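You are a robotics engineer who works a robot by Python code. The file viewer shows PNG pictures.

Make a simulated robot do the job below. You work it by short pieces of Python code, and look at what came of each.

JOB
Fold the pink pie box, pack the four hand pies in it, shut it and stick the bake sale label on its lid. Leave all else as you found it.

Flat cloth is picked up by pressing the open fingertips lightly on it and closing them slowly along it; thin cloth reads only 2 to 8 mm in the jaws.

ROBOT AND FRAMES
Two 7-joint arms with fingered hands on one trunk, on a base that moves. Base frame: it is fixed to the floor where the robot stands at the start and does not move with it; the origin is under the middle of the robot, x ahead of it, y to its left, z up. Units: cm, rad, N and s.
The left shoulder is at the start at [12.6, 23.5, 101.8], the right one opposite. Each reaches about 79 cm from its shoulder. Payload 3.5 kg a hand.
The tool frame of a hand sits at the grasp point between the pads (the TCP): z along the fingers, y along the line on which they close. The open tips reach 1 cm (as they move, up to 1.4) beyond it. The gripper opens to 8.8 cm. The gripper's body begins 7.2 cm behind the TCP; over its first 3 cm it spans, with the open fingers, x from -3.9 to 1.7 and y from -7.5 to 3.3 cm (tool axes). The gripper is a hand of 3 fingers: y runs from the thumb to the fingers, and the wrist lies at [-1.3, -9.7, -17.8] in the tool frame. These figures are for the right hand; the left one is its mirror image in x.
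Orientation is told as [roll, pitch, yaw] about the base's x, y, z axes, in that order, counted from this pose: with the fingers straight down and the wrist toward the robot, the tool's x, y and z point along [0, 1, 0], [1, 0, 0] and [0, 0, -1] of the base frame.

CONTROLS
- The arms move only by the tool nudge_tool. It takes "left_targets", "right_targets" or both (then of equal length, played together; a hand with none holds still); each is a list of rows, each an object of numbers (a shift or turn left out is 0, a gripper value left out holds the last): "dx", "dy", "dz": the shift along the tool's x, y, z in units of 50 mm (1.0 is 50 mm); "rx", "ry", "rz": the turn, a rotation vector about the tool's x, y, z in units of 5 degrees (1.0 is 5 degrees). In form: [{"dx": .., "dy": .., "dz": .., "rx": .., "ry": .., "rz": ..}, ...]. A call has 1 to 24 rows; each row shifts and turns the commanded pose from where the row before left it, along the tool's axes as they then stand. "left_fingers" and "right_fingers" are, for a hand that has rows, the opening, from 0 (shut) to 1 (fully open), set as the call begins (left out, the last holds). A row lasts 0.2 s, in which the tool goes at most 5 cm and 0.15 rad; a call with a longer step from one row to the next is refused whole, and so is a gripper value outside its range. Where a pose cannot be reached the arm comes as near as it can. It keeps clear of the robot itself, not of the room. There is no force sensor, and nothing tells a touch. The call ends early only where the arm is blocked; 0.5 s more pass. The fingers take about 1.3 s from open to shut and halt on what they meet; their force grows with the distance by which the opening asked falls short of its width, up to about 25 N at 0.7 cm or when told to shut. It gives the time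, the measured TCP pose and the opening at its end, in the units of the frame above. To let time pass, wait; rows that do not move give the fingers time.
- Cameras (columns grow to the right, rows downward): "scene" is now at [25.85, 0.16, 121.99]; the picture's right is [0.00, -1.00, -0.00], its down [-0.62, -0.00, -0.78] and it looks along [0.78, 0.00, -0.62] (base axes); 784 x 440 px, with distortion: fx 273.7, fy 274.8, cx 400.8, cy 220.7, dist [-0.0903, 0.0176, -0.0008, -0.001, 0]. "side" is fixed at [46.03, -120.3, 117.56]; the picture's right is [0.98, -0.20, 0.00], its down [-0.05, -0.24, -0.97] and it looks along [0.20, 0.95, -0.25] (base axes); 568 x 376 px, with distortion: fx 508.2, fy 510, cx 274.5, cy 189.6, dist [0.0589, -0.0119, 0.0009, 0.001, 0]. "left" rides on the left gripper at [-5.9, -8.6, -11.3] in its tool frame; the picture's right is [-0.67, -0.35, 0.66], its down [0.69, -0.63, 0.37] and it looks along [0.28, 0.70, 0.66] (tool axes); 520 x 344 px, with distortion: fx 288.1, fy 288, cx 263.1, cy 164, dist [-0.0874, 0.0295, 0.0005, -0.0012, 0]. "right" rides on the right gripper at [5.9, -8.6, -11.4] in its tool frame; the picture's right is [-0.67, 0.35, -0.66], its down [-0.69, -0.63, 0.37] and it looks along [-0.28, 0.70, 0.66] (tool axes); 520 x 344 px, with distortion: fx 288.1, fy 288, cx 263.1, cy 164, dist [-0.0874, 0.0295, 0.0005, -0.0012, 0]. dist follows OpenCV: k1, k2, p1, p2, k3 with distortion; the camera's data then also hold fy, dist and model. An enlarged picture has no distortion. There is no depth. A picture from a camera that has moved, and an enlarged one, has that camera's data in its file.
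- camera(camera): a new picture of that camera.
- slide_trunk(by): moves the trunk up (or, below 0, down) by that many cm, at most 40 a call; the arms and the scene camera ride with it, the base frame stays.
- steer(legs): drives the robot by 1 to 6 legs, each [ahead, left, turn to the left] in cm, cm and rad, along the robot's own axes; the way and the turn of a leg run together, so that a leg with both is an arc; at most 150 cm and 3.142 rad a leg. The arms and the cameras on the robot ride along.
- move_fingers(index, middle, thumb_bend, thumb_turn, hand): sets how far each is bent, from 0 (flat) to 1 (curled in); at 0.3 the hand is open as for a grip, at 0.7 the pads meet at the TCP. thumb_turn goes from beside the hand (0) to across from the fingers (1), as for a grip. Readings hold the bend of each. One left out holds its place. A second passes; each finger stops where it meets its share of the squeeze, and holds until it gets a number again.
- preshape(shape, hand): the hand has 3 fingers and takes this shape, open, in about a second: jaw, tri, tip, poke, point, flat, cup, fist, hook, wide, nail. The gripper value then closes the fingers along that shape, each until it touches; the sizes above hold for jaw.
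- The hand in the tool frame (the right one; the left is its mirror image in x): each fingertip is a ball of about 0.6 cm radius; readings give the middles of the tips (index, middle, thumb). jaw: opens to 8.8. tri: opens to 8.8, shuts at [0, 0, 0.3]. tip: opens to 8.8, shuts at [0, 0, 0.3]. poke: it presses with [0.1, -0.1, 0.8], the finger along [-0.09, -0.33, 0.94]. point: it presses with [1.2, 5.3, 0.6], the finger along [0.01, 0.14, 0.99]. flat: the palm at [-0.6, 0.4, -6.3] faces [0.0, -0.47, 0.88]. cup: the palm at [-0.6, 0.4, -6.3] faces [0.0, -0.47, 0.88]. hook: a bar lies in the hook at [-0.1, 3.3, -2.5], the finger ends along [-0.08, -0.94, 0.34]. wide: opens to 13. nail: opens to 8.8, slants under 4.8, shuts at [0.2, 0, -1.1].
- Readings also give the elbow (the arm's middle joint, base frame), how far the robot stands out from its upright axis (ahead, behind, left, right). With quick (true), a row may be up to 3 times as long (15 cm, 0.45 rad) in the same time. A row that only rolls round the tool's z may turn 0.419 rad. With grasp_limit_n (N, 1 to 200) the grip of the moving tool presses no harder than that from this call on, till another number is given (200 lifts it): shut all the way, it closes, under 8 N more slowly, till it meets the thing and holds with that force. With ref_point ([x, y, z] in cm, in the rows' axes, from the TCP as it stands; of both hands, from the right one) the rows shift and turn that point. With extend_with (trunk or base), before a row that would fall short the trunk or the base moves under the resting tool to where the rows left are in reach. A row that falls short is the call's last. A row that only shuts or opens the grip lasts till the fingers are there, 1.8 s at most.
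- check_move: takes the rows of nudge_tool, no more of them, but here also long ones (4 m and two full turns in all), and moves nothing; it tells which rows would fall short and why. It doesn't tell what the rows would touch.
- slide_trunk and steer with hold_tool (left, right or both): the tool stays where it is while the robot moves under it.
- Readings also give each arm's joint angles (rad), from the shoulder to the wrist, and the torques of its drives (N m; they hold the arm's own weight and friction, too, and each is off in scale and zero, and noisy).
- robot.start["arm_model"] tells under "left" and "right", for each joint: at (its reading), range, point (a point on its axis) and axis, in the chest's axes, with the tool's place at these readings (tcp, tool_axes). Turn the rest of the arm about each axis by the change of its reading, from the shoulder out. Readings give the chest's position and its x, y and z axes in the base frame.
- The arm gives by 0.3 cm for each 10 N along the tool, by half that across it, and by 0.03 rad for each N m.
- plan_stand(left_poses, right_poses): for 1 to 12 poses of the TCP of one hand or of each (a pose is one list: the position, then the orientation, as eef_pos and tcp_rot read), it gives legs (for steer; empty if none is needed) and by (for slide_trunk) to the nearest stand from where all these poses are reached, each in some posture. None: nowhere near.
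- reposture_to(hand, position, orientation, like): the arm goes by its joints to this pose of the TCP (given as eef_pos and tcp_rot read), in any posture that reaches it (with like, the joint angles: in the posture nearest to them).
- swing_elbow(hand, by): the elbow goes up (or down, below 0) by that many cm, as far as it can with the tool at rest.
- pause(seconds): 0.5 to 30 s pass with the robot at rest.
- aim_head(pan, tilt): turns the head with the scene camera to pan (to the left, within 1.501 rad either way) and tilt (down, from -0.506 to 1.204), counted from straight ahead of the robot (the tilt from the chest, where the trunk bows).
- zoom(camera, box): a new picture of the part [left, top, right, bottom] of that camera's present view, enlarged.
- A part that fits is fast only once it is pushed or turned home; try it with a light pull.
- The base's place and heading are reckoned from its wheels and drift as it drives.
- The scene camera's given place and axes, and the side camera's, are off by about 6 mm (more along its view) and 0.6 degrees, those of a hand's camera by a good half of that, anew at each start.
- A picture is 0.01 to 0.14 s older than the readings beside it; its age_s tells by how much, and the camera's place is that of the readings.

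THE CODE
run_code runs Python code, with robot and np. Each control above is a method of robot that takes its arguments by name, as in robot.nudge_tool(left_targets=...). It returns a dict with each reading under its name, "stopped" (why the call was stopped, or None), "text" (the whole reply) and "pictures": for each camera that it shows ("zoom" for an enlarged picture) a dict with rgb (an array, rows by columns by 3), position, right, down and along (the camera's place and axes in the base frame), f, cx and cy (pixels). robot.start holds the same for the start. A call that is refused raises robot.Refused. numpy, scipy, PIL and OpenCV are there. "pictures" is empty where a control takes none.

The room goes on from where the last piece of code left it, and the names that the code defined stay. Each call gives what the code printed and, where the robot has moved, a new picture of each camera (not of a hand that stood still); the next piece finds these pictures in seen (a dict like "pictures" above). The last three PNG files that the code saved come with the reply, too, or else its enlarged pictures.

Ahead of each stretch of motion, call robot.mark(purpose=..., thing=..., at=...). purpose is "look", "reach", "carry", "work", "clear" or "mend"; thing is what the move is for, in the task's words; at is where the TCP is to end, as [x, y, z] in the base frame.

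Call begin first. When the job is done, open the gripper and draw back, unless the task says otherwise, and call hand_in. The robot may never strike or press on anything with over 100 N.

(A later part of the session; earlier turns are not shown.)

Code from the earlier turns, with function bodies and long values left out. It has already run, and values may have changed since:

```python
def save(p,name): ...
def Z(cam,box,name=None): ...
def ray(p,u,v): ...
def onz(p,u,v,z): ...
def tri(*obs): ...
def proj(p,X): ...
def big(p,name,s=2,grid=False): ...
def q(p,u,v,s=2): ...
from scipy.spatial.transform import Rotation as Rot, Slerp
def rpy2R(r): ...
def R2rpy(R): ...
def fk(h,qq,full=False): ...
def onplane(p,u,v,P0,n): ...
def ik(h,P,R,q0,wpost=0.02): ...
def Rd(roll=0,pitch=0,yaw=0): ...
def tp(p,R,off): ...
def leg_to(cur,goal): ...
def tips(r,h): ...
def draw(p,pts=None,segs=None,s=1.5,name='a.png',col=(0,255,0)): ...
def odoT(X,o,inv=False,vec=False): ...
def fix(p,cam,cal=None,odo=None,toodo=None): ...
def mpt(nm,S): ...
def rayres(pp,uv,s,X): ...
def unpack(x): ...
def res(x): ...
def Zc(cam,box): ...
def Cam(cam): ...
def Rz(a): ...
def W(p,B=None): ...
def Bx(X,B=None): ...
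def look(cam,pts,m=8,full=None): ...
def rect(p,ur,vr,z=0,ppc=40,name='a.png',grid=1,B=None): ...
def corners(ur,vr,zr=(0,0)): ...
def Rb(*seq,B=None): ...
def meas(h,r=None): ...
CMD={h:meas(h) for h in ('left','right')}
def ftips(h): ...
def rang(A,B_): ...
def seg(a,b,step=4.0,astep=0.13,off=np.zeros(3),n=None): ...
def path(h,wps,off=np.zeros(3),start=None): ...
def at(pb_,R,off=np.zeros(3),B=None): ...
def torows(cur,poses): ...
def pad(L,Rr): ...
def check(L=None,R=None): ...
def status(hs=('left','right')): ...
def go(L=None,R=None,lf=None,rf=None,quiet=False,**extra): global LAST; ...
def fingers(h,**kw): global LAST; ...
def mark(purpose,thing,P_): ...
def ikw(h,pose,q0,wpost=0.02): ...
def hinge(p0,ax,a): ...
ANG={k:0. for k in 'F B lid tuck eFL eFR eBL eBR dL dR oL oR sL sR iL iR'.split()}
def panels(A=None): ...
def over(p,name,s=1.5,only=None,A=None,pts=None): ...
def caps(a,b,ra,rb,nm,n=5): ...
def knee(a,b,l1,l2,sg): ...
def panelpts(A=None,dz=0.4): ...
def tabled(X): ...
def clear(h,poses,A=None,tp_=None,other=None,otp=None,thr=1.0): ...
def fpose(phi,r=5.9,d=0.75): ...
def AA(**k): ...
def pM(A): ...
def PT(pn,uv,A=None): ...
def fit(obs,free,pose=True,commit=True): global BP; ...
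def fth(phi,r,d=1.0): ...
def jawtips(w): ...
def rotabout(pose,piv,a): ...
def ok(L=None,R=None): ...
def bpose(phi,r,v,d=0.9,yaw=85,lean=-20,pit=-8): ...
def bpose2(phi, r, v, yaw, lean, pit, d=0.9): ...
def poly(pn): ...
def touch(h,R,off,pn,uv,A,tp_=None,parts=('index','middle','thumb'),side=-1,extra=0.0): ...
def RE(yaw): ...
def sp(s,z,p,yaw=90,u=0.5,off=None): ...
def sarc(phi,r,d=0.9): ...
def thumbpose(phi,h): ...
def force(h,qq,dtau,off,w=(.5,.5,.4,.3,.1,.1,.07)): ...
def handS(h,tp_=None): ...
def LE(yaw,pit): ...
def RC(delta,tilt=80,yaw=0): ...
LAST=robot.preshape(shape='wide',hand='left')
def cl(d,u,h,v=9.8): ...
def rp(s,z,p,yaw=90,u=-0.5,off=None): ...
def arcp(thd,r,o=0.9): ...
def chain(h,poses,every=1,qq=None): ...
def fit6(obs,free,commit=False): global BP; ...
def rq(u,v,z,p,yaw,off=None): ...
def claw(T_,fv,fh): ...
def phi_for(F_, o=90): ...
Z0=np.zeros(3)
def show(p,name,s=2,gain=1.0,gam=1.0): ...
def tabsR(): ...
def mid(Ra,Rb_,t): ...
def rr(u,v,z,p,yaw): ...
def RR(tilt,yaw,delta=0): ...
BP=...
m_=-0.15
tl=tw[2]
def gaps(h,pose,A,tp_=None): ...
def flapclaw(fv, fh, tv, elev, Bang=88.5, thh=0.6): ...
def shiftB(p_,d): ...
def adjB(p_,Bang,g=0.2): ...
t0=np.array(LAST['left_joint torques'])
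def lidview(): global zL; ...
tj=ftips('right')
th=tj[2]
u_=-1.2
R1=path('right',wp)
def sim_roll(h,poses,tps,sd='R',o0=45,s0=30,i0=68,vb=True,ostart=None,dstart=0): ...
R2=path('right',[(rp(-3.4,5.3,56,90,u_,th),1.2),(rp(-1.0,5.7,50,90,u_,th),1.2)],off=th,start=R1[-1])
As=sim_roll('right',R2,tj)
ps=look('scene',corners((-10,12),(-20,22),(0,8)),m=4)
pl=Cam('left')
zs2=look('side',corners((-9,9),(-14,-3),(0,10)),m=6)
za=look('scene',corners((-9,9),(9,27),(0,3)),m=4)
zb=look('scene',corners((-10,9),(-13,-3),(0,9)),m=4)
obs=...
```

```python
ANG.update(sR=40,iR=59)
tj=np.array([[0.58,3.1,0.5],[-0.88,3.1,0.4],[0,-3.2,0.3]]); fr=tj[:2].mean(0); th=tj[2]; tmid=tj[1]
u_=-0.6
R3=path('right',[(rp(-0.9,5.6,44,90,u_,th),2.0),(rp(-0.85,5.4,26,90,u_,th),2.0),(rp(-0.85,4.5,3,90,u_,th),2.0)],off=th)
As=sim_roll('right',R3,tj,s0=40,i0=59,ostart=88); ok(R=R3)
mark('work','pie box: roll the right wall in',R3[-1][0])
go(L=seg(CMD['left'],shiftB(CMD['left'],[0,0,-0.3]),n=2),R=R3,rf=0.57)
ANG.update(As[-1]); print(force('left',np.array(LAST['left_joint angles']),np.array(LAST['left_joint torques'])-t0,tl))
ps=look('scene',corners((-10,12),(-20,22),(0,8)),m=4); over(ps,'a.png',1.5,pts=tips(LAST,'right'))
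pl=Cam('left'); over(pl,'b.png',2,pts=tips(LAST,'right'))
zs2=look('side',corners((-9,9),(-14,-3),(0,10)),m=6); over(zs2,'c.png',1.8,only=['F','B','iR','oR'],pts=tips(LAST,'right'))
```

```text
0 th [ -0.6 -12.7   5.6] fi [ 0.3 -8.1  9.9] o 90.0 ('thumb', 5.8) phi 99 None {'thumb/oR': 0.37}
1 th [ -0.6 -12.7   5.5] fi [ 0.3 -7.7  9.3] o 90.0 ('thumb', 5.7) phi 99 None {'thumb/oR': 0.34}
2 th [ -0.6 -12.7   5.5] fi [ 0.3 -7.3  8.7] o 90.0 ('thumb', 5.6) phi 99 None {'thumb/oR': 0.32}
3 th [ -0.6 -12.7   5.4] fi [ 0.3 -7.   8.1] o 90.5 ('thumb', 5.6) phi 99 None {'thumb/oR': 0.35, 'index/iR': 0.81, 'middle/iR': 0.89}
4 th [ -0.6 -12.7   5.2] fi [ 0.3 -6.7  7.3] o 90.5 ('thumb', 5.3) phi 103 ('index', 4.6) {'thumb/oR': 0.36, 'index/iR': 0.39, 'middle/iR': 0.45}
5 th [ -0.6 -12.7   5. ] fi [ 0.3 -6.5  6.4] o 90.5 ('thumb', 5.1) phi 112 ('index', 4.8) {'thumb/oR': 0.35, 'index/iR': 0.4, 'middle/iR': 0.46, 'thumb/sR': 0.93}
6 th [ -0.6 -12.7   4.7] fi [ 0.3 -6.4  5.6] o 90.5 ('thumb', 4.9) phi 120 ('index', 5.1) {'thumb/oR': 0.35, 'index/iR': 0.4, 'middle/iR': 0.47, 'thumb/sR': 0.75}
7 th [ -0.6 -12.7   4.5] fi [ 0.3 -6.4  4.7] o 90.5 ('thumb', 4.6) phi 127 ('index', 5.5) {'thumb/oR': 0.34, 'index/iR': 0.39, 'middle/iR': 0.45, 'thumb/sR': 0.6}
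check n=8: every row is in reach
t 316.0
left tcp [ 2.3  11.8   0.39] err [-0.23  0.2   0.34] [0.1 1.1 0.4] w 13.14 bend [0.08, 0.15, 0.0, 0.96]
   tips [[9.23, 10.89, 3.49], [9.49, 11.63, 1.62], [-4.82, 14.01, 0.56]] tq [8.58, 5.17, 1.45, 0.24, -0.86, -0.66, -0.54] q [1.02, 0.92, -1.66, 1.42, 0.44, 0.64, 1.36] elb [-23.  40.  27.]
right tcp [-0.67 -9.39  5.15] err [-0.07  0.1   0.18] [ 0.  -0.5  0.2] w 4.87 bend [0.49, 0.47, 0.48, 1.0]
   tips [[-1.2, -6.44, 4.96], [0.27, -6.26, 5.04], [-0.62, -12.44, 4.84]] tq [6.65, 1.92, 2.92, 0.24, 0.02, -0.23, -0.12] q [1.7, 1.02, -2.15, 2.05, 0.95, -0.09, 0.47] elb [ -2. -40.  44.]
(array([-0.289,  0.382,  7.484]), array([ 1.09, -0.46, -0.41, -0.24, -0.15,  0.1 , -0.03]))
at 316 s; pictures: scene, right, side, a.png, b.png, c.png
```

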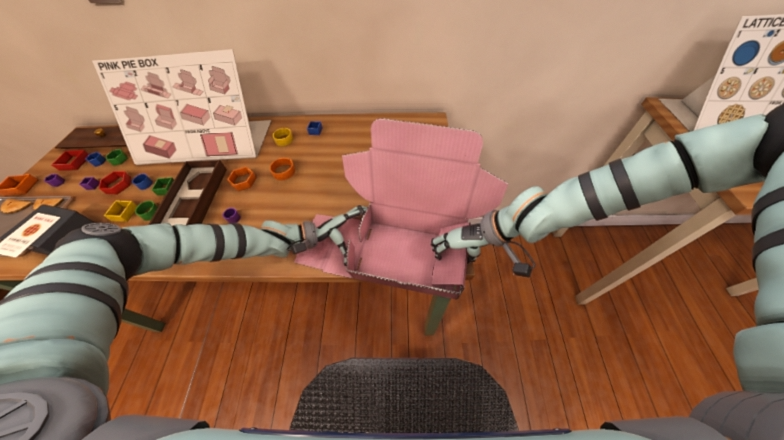

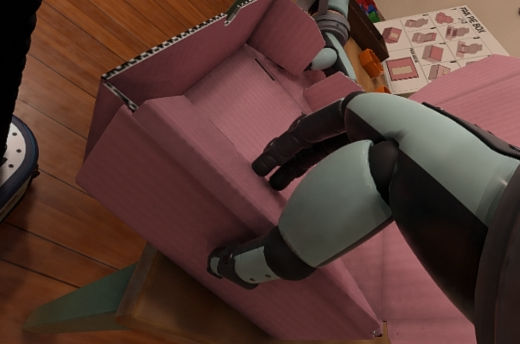

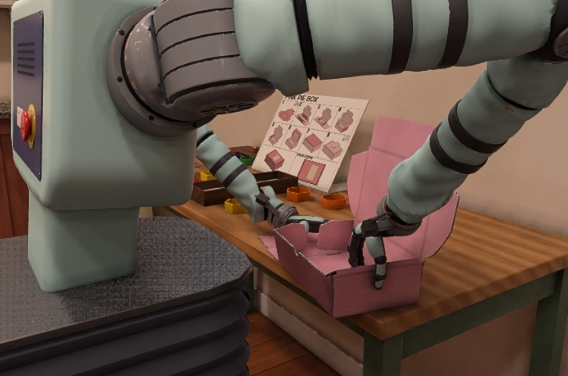

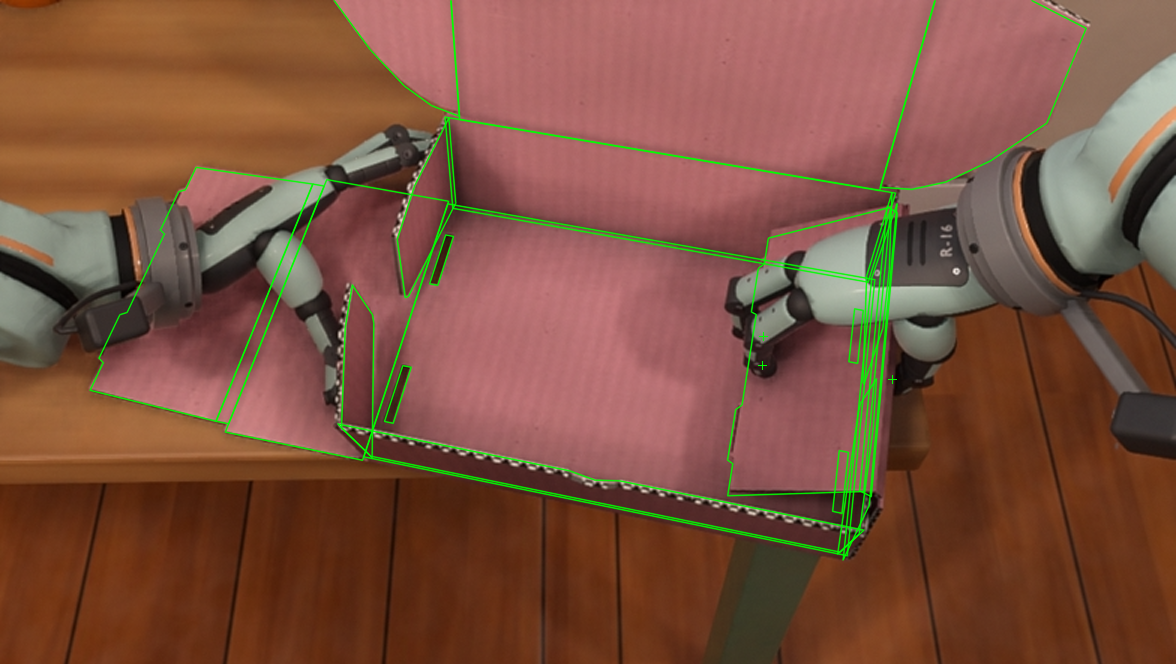

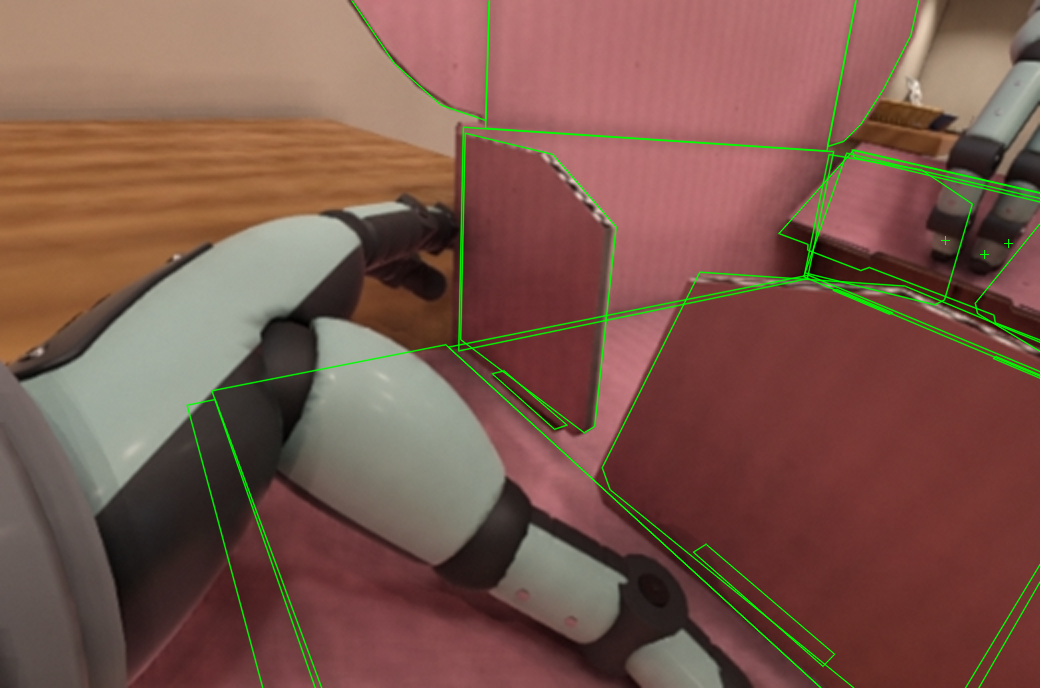

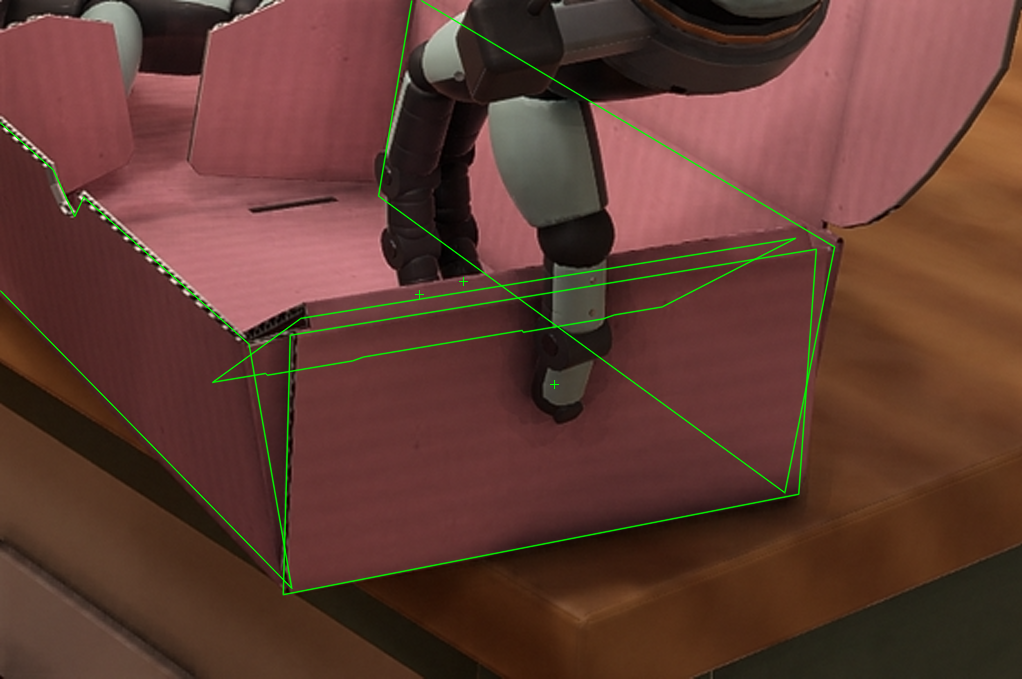

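```python
R4=[rp(s,z,p,90,u_,Z0) for s,z,p in [(1.8,4.4,3),(1.05,3.85,2),(0.5,3.4,1),(0.4,3.2,0),(0.4,3.1,0),(0.4,3.1,0)]]
mark('work','pie box: press the right inner wall against the ears',R4[-1][0])
go(R=R4,rf=0.0,grasp_limit_n=15)
print(LAST['text'][:300])
full=Cam('left')
za=look('left',corners((1.8,6.3),(-11.2,-10.7),(0,0.6)),m=4,full=full); show(za,'a1.png',1.5,1.5,0.8)
zc=look('side',corners((-8.8,-7.0),(-12.2,-10.6),(6.0,7.6)),m=4); show(zc,'a3.png',1.6,1.5,0.8)
zs=look('scene',corners((-8,8),(-13,-9),(0,8)),m=3); show(zs,'a2.png',1.3)
```

```text
t 317.3
left tcp [ 2.25 11.81  0.28] err [-0.28  0.2   0.23] [0.1 1.1 0.3] w 13.08 bend [0.08, 0.15, 0.0, 0.96]
   tips [[9.15, 10.84, 3.42], [9.44, 11.63, 1.5], [-4.87, 14.02, 0.46]] tq [7.87, 5.29, 0.84, 0.2, -0.97, -0.84, -0.62] q [1.02, 0.91, -1.66, 1.42, 0.44, 0.64, 1.36] elb [-23.  40.  27.]
right tcp [ -0.73 -10.56   4.48] err [-0.13  0.86  1.38] [ 2.5 -0.3  0.2] w 5.14 bend [0.42, 0.4, 0.51, 1.0]
   tips [[-1.26, -6.84, 4.43], [0.25, -6.63, 4.55], [-0.65, -13.29, 4.18]] tq [-2.73, 2.41, -8.04, -2.48, -0.17, -5.8, -0.59] q [1.71, 1.02, -2.2, 2.04, 0.93, -0.05, 0.44] elb [ -2. -40.  44.]
time: 317.3
left_eef_pos: [75.67, -27.8, 78.47]
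left_tcp_rot: [-1.015, -0.213, -0.074]
left_width: 13.08
left_shape: fingers
left_bend: [0.08, 0.15, 0.0, 0.96]
left_fingertips: [[-1.03, 7.44, -1.38], [1.02, 7.14, -1.09], [-1.2, -7.23, -1.38]]
left_joint angles: [1.023, 0.911, -1.658, 1.415, 0.442, 0
at 322 s; pictures: scene, right, side, a1.png, a3.png, a2.png
```

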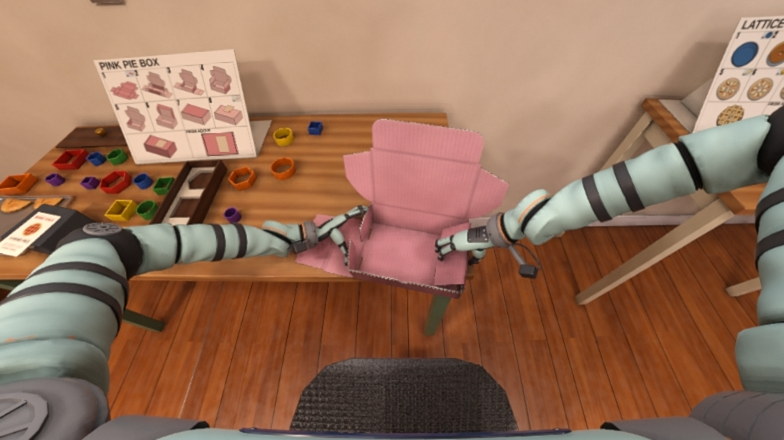

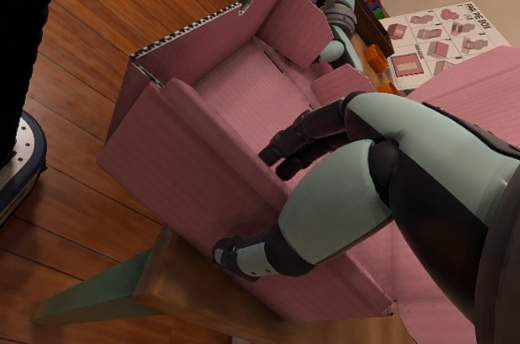

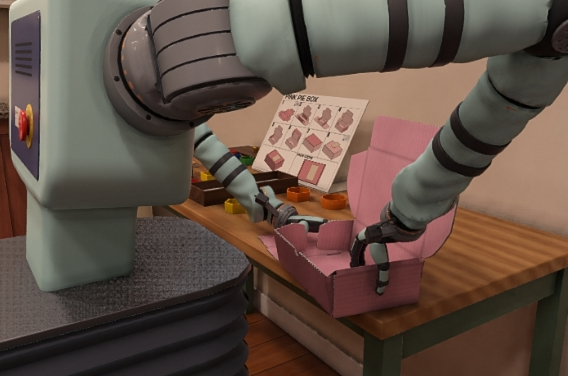

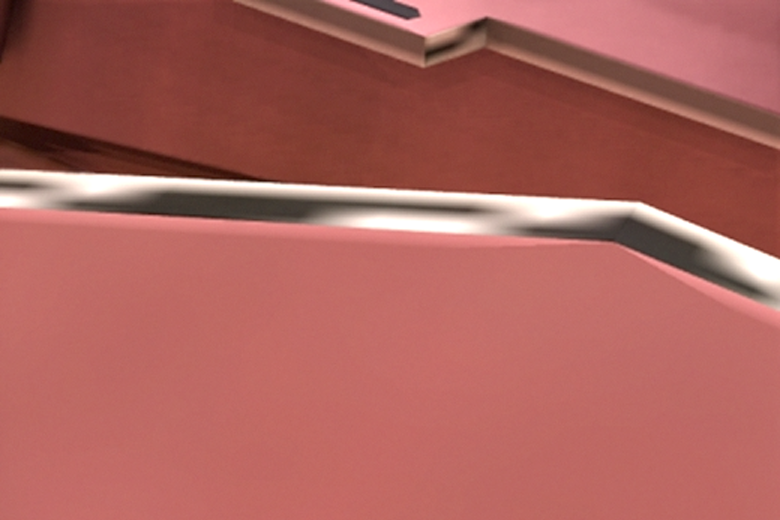

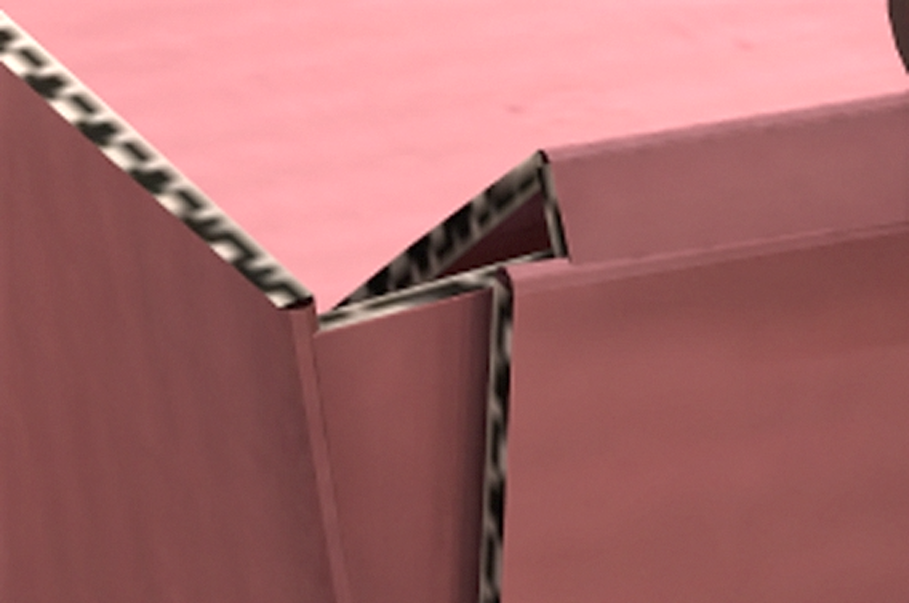

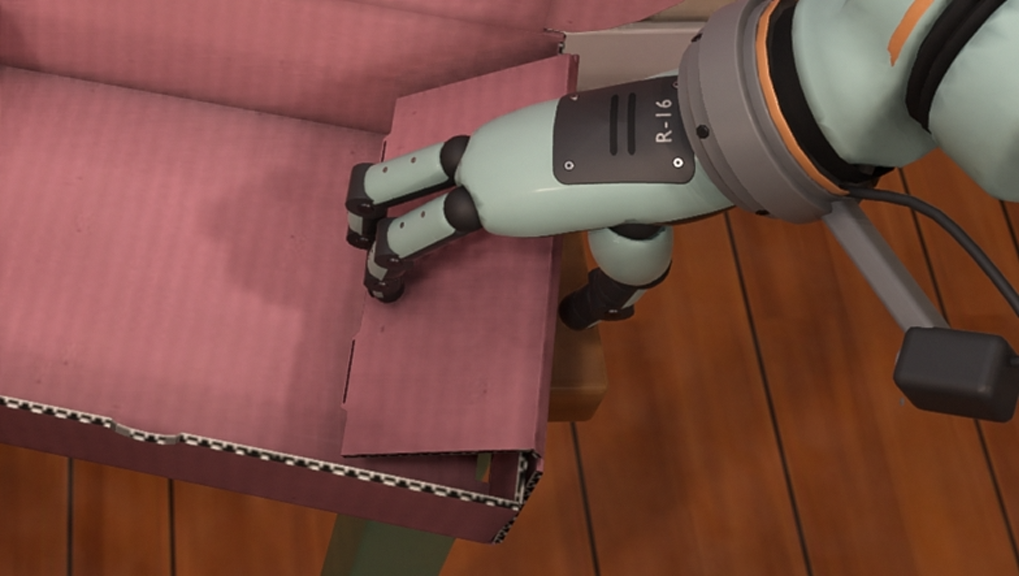

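```python
pA=rp(-0.85,4.4,3,90,u_,th)
mark('mend','pie box: ease off the jammed inner wall',pA[0])
go(R=[rp(1.3,4.3,2,90,u_,Z0),rp(2.0,4.75,3,90,u_,Z0),pA,pA],rf=0.57,grasp_limit_n=200)
ps=look('scene',corners((-10,12),(-20,22),(0,8)),m=4); over(ps,'a.png',1.5,pts=tips(LAST,'right'))
pl=Cam('left'); over(pl,'b.png',2,pts=tips(LAST,'right'))
zs2=look('side',corners((-9,9),(-14,-3),(0,10)),m=6); over(zs2,'c.png',1.8,only=['F','B','iR','oR'],pts=tips(LAST,'right'))
```

```text
t 323.6
left tcp [ 2.36 11.67  0.31] err [-0.17  0.06  0.26] [0.3 0.9 0.5] w 13.1 bend [0.08, 0.15, 0.0, 0.96]
   tips [[9.25, 10.72, 3.47], [9.55, 11.52, 1.56], [-4.77, 13.86, 0.47]] tq [8.73, 4.81, 2.39, 0.12, -0.59, -0.54, -0.51] q [1.02, 0.92, -1.65, 1.43, 0.44, 0.64, 1.36] elb [-23.  40.  27.]
right tcp [-0.55 -9.38  4.93] err [0.05 0.11 0.06] [-0.1 -0.2  0.2] w 4.84 bend [0.5, 0.49, 0.47, 1.0]
   tips [[-1.07, -6.56, 4.8], [0.29, -6.41, 4.73], [-0.59, -12.67, 4.62]] tq [7.46, 3.0, 3.32, 0.41, 0.07, 0.18, -0.04] q [1.7, 1.01, -2.16, 2.05, 0.95, -0.08, 0.46] elb [ -2. -40.  43.]
at 324 s; pictures: scene, right, side, a.png, b.png, c.png
```

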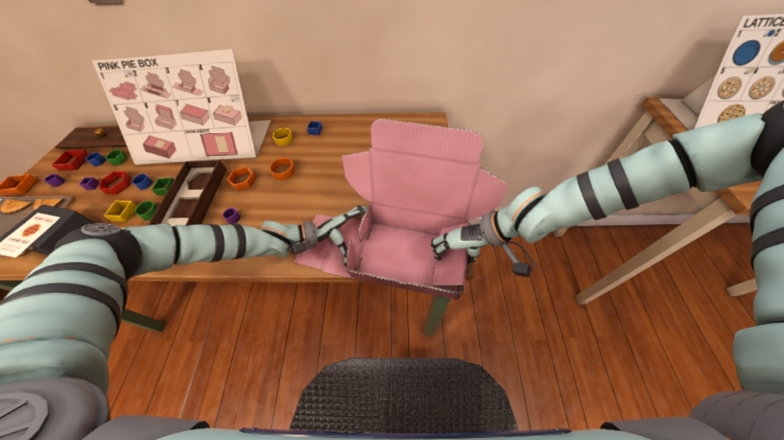

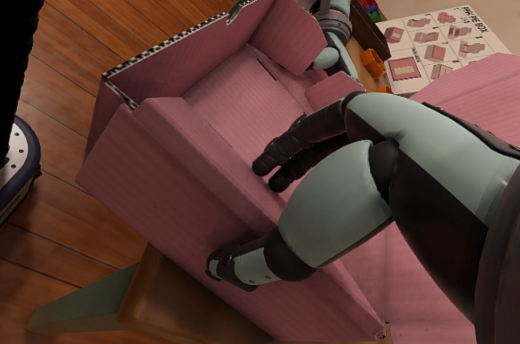

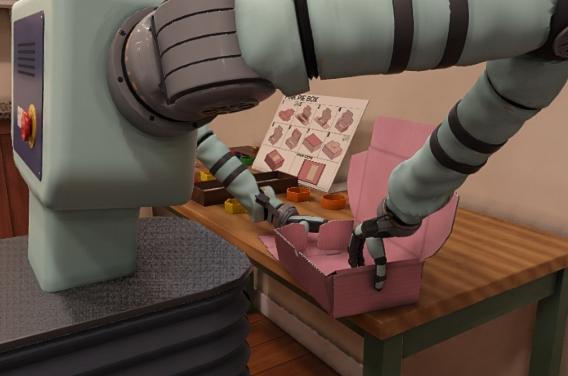

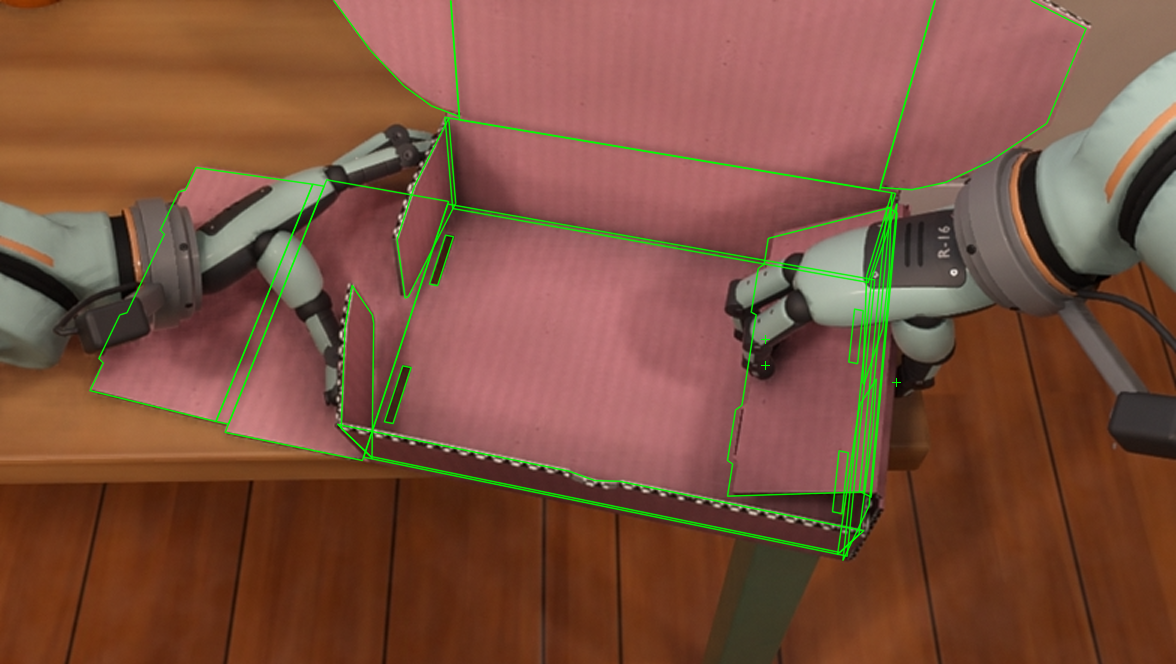

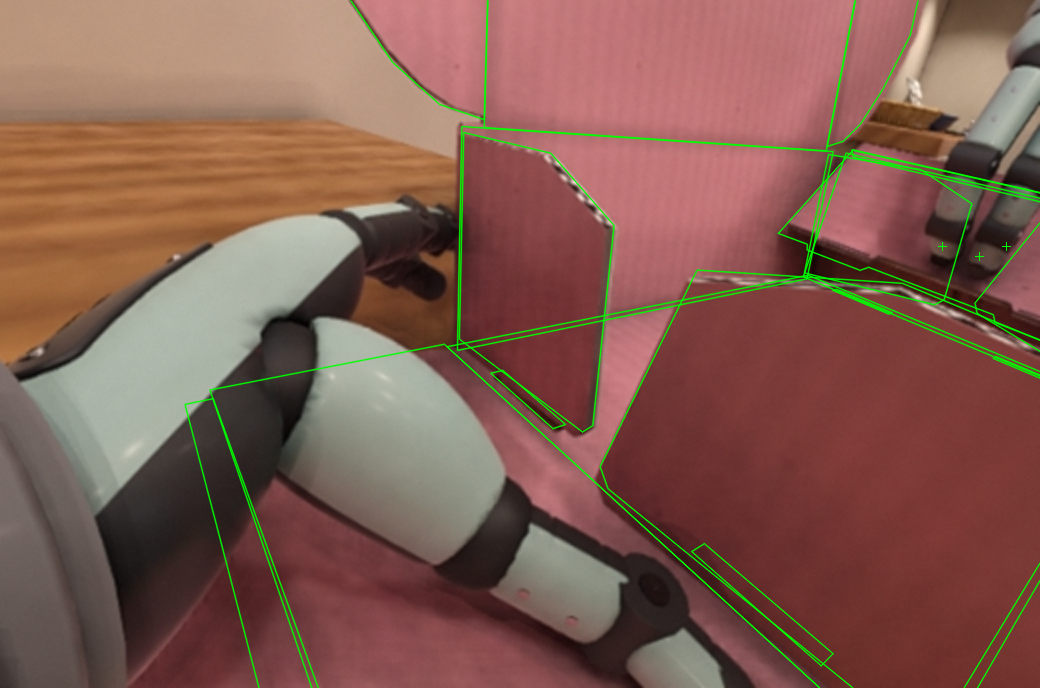

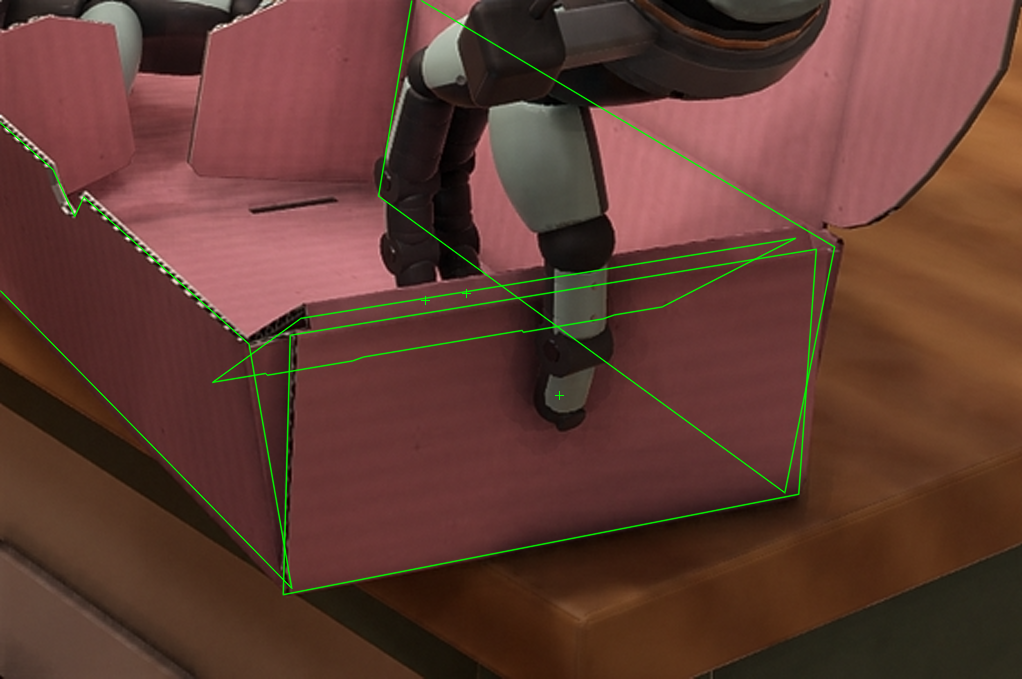

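```python
TWD=np.array([[-0.48,7.09,-1.23],[0.88,7.1,-1.05],[-0.07,-7.05,-1.3]])
def earpt(e,d,A=None,lift=0.58):
    s=-1 if e[1]=='F' else 1; g=1 if e[2]=='L' else -1
    return PT(e,(s*(14.55-0.3*d/4.7+lift),g*(11.5+d),-0.15),A)
def bridge(tp_,Pt,Pm,tilt):
    # thumb tip at Pt, middle tip at Pm (box frame), tool tilted about the line between
    a=tp_[1]-tp_[2]; a/=np.linalg.norm(a); b=np.array(Pm)-Pt; b/=np.linalg.norm(b)
    R=Rz(-BP[3])@RC(0,tilt,0); a1=R@a; w=np.cross(a1,b); R=Rot.from_rotvec(w/np.linalg.norm(w)*np.arcsin(np.linalg.norm(w))).as_matrix()@R
    return at((np.array(Pt)+Pm)/2,Rz(BP[3])@R,(tp_[1]+tp_[2])/2)
A0=AA(F=78.5,B=79.5)
print(earpt('eFL',2,A0),earpt('eBL',2,A0),np.linalg.norm(earpt('eFL',2,A0)-earpt('eBL',2,A0)))
A1=AA(F=88.3,B=88.3); print(earpt('eFL',2,A1),earpt('eBL',2,A1))
ql=np.array(LAST['left_joint angles'])
for tilt in (60,45,30,20,10,0):
    p_=bridge(TWD,earpt('eFL',2,A0),earpt('eBL',2,A0),tilt)
    Lp=path('left',[(shiftB(CMD['left'],[0,5,6]),6),(shiftB(p_,[0,0,2]),6),(p_,4)])
    ql,e1,e2=ikw('left',p_,ql); print(tilt,ql.round(2),round(e1,2),Bx(p_[0]+TWD@p_[1].T).round(2).tolist(),gaps('left',p_,A0,TWD)); ok(L=Lp)
print(robot.start['arm_model']['left'].keys() if isinstance(robot.start['arm_model']['left'],dict) else robot.start['arm_model']['left'])
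```

```text
[-7.198 12.015  7.469] [ 7.006 11.673  7.472] 14.208350339945818
[-5.907 12.015  7.286] [ 5.847 11.673  7.288]
60 [ 0.88  1.12 -1.36  1.87  0.71  0.13  1.47] 0.0 [[6.88, 11.15, 8.74], [6.99, 11.67, 7.47], [-7.19, 12.01, 7.47]] {'thumb/eFL': -0.1, 'middle/eBL': 0.03, 'index/eBL': 1.3}
check n=5: every row is in reach
45 [ 0.89  1.13 -1.28  1.98  0.7  -0.26  1.56] 0.0 [[6.87, 10.84, 8.56], [6.99, 11.67, 7.47], [-7.19, 12.01, 7.47]] {'thumb/eFL': -0.1, 'middle/eBL': 0.03, 'index/eBL': 1.22}
check n=6: every row is in reach
30 [ 0.97  1.11 -1.3   2.08  0.72 -0.64  1.65] 0.0 [[6.86, 10.59, 8.31], [6.99, 11.67, 7.47], [-7.19, 12.01, 7.47]] {'thumb/eFL': -0.1, 'middle/eBL': 0.03, 'index/eBL': 1.12}
check n=8: every row is in reach
20 [ 1.04  1.07 -1.33  2.12  0.76 -0.89  1.7 ] 0.0 [[6.86, 10.46, 8.1], [6.99, 11.67, 7.47], [-7.19, 12.01, 7.47]] {'thumb/eFL': -0.1, 'middle/eBL': 0.03, 'index/eBL': 1.03}
check n=9: every row is in reach
10 [ 1.11  1.01 -1.37  2.14  0.81 -1.14  1.75] 0.0 [[6.86, 10.37, 7.88], [6.99, 11.67, 7.47], [-7.19, 12.01, 7.47]] {'thumb/eFL': -0.1, 'middle/eBL': 0.03, 'index/eBL': 0.94}
check n=10: every row is in reach
0 [ 1.17  0.93 -1.42  2.15  0.88 -1.39  1.8 ] 0.0 [[6.86, 10.32, 7.65], [6.99, 11.67, 7.47], [-7.19, 12.01, 7.47]] {'thumb/eFL': -0.1, 'middle/eBL': 0.03, 'index/eBL': 0.85}
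check n=12: every row is in reach
dict_keys(['at', 'range', 'point', 'axis', 'slides', 'tcp', 'tool_axes'])
at 324 s; pictures: scene, side
```

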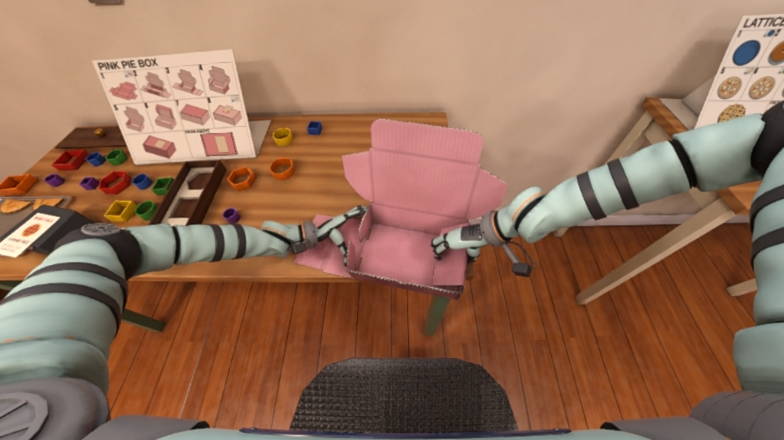

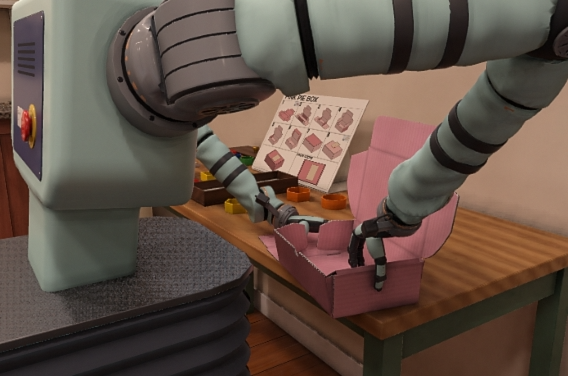

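```python
A0=AA(F=78.5,B=79.0)
pB=bridge(TWD,earpt('eFL',2.05,A0),earpt('eBL',2.05,A0),20)
W1=shiftB(CMD['left'],[0.2,3.6,1.6])
W2=bridge(TWD,[-7.3,16.0,5.2],[6.7,14.8,5.9],52)
W3=bridge(TWD,[-7.25,13.8,9.2],[6.85,13.3,9.2],32)
L1=[CMD['left']]+path('left',[(shiftB(CMD['left'],[0.2,0.6,1.3]),1.5),(W1,3.0)])
L2=path('left',[(W2,2.5),(W3,2.5),(shiftB(pB,[0,0,0.9]),1.5)],start=W1)
for p_ in L1[1:]+L2: print(Bx(p_[0]+TWD@p_[1].T).round(1).tolist(),gaps('left',p_,A0,TWD))
ok(L=L1+L2)
```

```text
[[9.4, 11.4, 4.0], [9.8, 11.9, 2.8], [-3.9, 14.9, 0.5]] {'thumb/oL': -0.24, 'index/B': 0.39, 'index/eBL': 0.41, 'middle/eBL': 1.13, 'flange/iL': 1.24, 'thumb/table': 0.05, 'flange/table': 1.53}
[[9.4, 12.9, 4.2], [9.8, 13.4, 2.9], [-3.9, 16.4, 0.6]] {'thumb/oL': -0.07, 'index/B': 1.21, 'flange/iL': 1.38, 'thumb/table': 0.2, 'flange/table': 1.68}
[[9.4, 14.4, 4.3], [9.8, 14.9, 3.1], [-3.9, 17.9, 0.8]] {'thumb/oL': 0.06, 'thumb/sL': 1.08, 'thumb/iL': 1.6, 'thumb/table': 0.35, 'flange/table': 1.83}
[[8.0, 14.3, 5.7], [8.3, 14.8, 4.5], [-5.6, 17.0, 3.0]] {}
[[6.5, 14.1, 7.1], [6.8, 14.8, 5.9], [-7.4, 16.0, 5.2]] {}
[[6.6, 13.5, 8.1], [6.8, 14.3, 7.0], [-7.3, 15.3, 6.6]] {}
[[6.7, 12.9, 9.1], [6.8, 13.8, 8.1], [-7.3, 14.6, 7.9]] {}
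[[6.7, 12.2, 10.1], [6.9, 13.3, 9.2], [-7.3, 13.8, 9.2]] {}
[[6.8, 11.4, 9.6], [7.0, 12.5, 8.8], [-7.2, 12.9, 8.8]] {'thumb/eFL': 1.44, 'middle/eBL': 1.53}
[[6.9, 10.5, 9.0], [7.0, 11.7, 8.4], [-7.2, 12.0, 8.4]] {'thumb/eFL': 0.78, 'middle/eBL': 0.92}
check n=11: every row is in reach
at 324 s; pictures: scene, side
```

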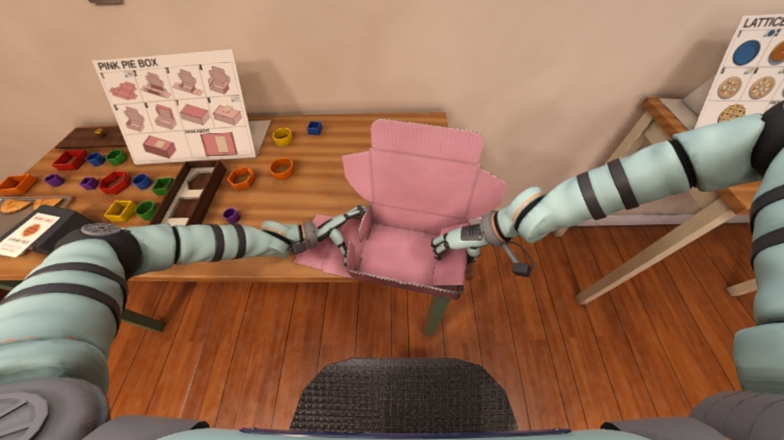

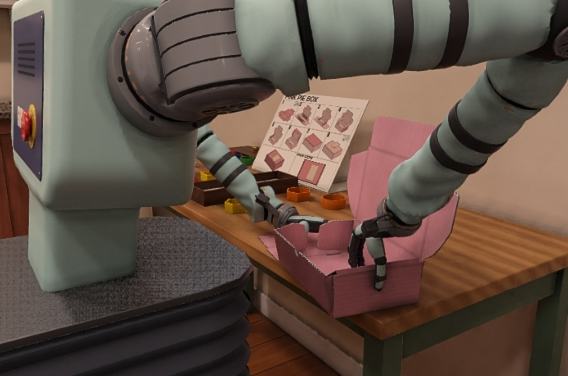

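```python
T0=Bx(CMD['left'][0]+TWD@CMD['left'][1].T); print(T0.round(2))
def keeprot(Pt,Pm,Rref,tp_=TWD):
    a=tp_[1]-tp_[2]; a/=np.linalg.norm(a); b=np.array(Pm)-Pt; b/=np.linalg.norm(b)
    R=Rz(-BP[3])@Rref; w=np.cross(R@a,b); R=Rot.from_rotvec(w/np.linalg.norm(w)*np.arcsin(np.linalg.norm(w))).as_matrix()@R
    return at((np.array(Pt)+Pm)/2,Rz(BP[3])@R,(tp_[1]+tp_[2])/2)
Wa=keeprot(T0[2]+[-0.1,0,2.2],T0[1]+[0.1,0.2,0.6],CMD['left'][1])
Wb=keeprot(T0[2]+[-0.3,2.6,3.6],T0[1]+[0.1,3.4,1.8],CMD['left'][1])
L1=[CMD['left']]+path('left',[(Wa,1.5),(Wb,3.0)])
L2=path('left',[(W2,2.5),(W3,2.5),(shiftB(pB,[0,0,0.9]),1.5)],start=Wb)
for p_ in L1[1:]+L2[:3]: print(Bx(p_[0]+TWD@p_[1].T).round(1).tolist(),gaps('left',p_,AA(F=78.5,B=81),TWD))
mark('reach','pie box: both left ears',L2[-1][0])
go(L=L1,R=[shiftB(pA,[0,0,-0.3])],quiet=True)
go(L=L2,lf=1.0); print(LAST['left_shape'],ftips('left'))
ANG.update(A0)
ps=look('scene',corners((-10,12),(-20,22),(0,8)),m=4); over(ps,'a.png',1.5,pts=tips(LAST,'left'))
pl=Cam('left'); over(pl,'b.png',2,pts=tips(LAST,'left'))
zs2=look('side',corners((-9,9),(8,14),(0,10)),m=6); over(zs2,'c.png',1.8,only=['F','B','eFL','eBL'],pts=tips(LAST,'left'))
```

```text
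[[ 9.19 10.82  2.71]
 [ 9.61 11.3   1.49]
 [-4.06 14.28 -0.85]]
[[9.4, 11.0, 3.3], [9.7, 11.5, 2.1], [-4.2, 14.3, 1.3]] {'index/eBL': 0.44, 'index/B': 0.56, 'thumb/oL': 0.66, 'middle/eBL': 1.18, 'thumb/table': 0.95, 'middle/table': 1.82, 'flange/table': 2.3}
[[9.4, 12.6, 3.9], [9.7, 13.1, 2.7], [-4.3, 15.6, 2.1]] {'index/B': 1.13, 'thumb/oL': 1.36, 'thumb/table': 1.65, 'middle/table': 2.42}
[[9.4, 14.2, 4.5], [9.7, 14.7, 3.3], [-4.3, 16.9, 2.8]] {'thumb/table': 2.35}
[[8.0, 14.2, 5.8], [8.2, 14.8, 4.6], [-5.8, 16.4, 4.0]] {}
[[6.5, 14.1, 7.1], [6.8, 14.8, 5.9], [-7.4, 16.0, 5.2]] {}
[[6.6, 13.5, 8.1], [6.8, 14.3, 7.0], [-7.3, 15.3, 6.6]] {}
t 327.8
left tcp [-0.23 11.09  7.66] err [-0.12  0.02  0.25] [0.2 0.1 0.3] w 12.87 bend [0.13, 0.15, 0.0, 1.0]
   tips [[6.62, 10.52, 9.21], [6.96, 11.88, 8.61], [-7.32, 12.1, 8.62]] tq [10.47, 5.1, 5.14, 1.65, -0.17, 0.12, 0.06] q [1.0, 1.07, -1.26, 2.16, 0.81, -0.96, 1.69] elb [-25.  43.  30.]
right tcp [-0.54 -9.27  4.74] err [0.06 0.22 0.17] [ 0.1 -0.2  0.4] w 4.47 bend [0.5, 0.5, 0.5, 1.0]
   tips [[-0.92, -6.45, 4.59], [0.54, -6.47, 4.67], [-0.58, -12.24, 4.4]] tq [6.84, 2.9, 2.95, 0.04, 0.04, -0.11, -0.08] q [1.7, 1.01, -2.15, 2.04, 0.95, -0.09, 0.46] elb [ -2. -40.  43.]
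wide [[-0.48  6.93 -1.2 ]
 [ 1.02  7.14 -1.09]
 [ 0.02 -7.1  -1.32]]
at 328 s; pictures: scene, right, left, side, a.png, b.png, c.png
```

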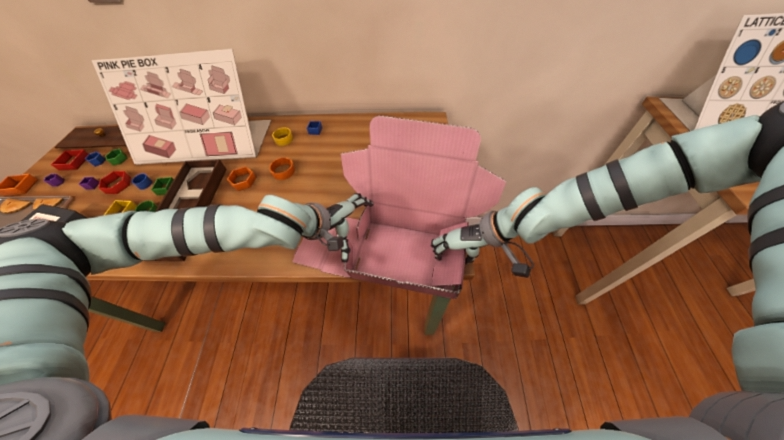

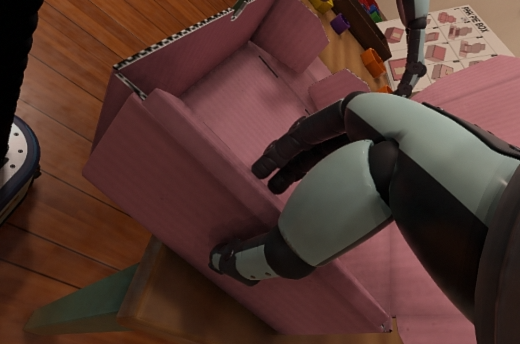

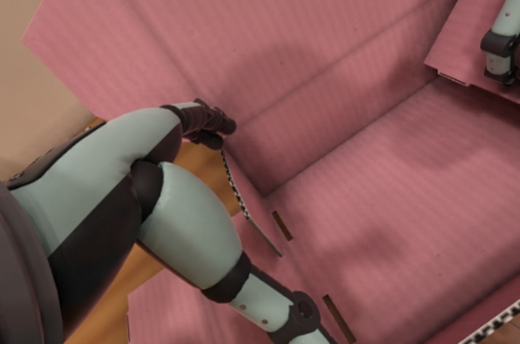

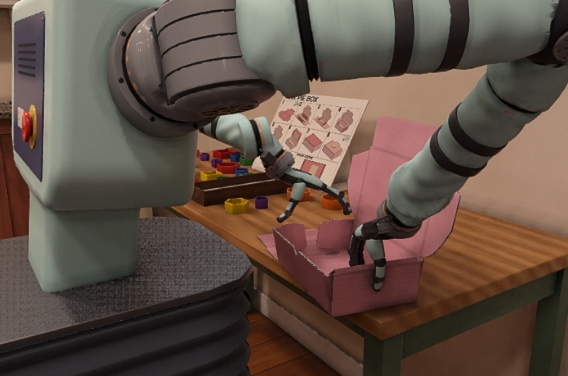

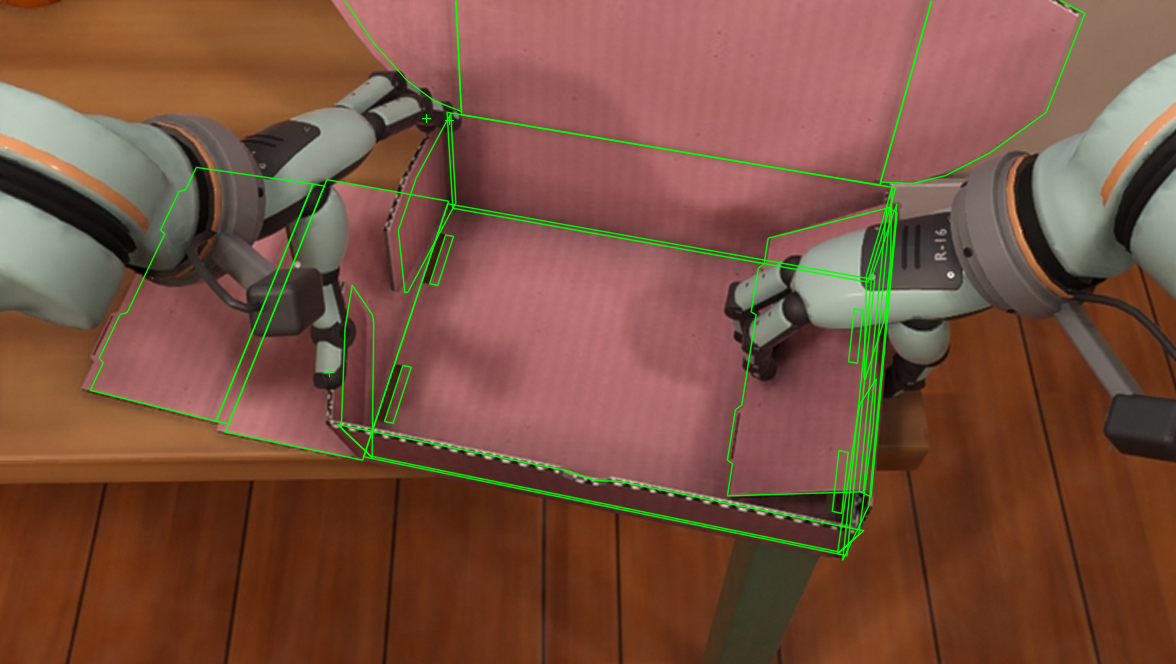

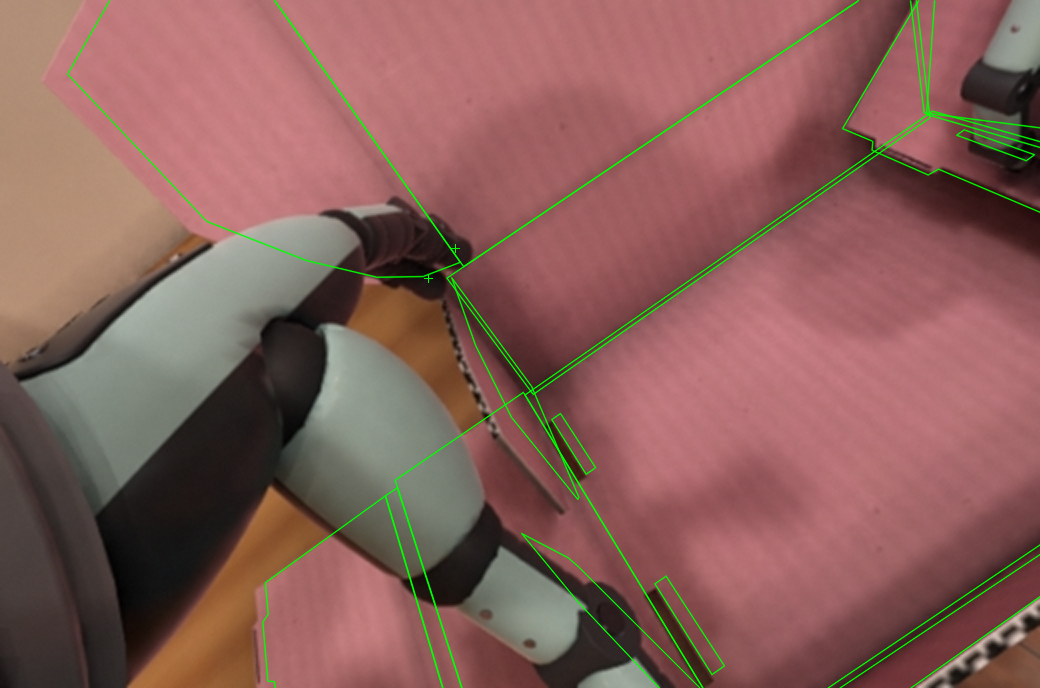

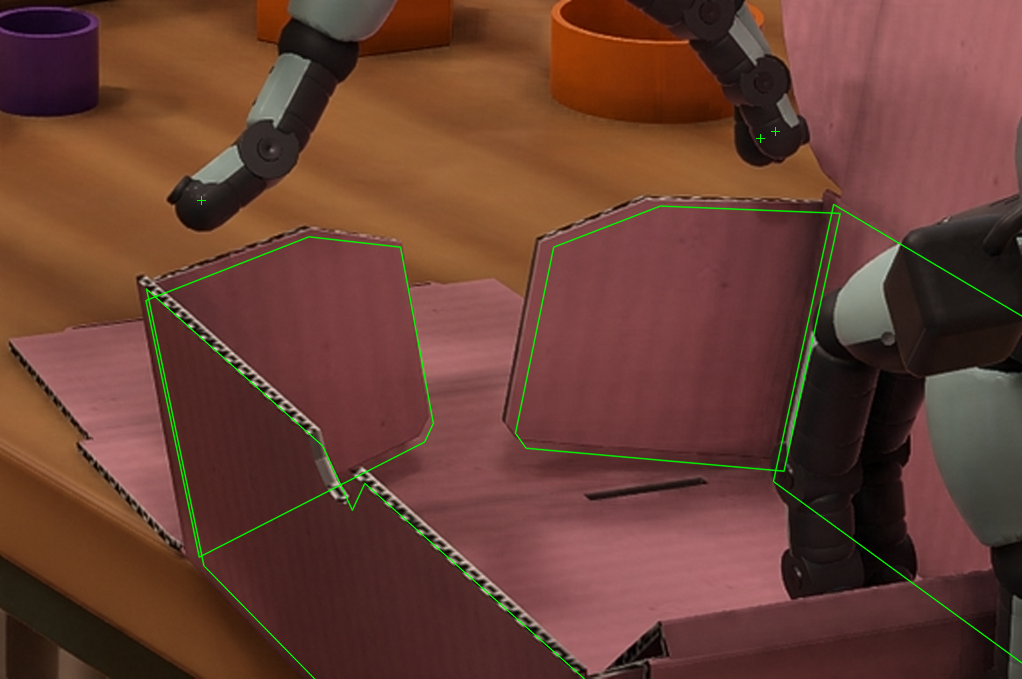

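```python
za=Zc('left',[170,90,370,344]); show(za,'a.png',2.2)
zb=look('scene',corners((-10,10),(8,20),(0,9)),m=4); show(zb,'b.png',1.5)
zc=look('scene',corners((-10,9),(-13,-3),(0,9)),m=4); show(zc,'c.png',1.5)
```

```text
at 328 s; pictures: a.png, b.png, c.png
```

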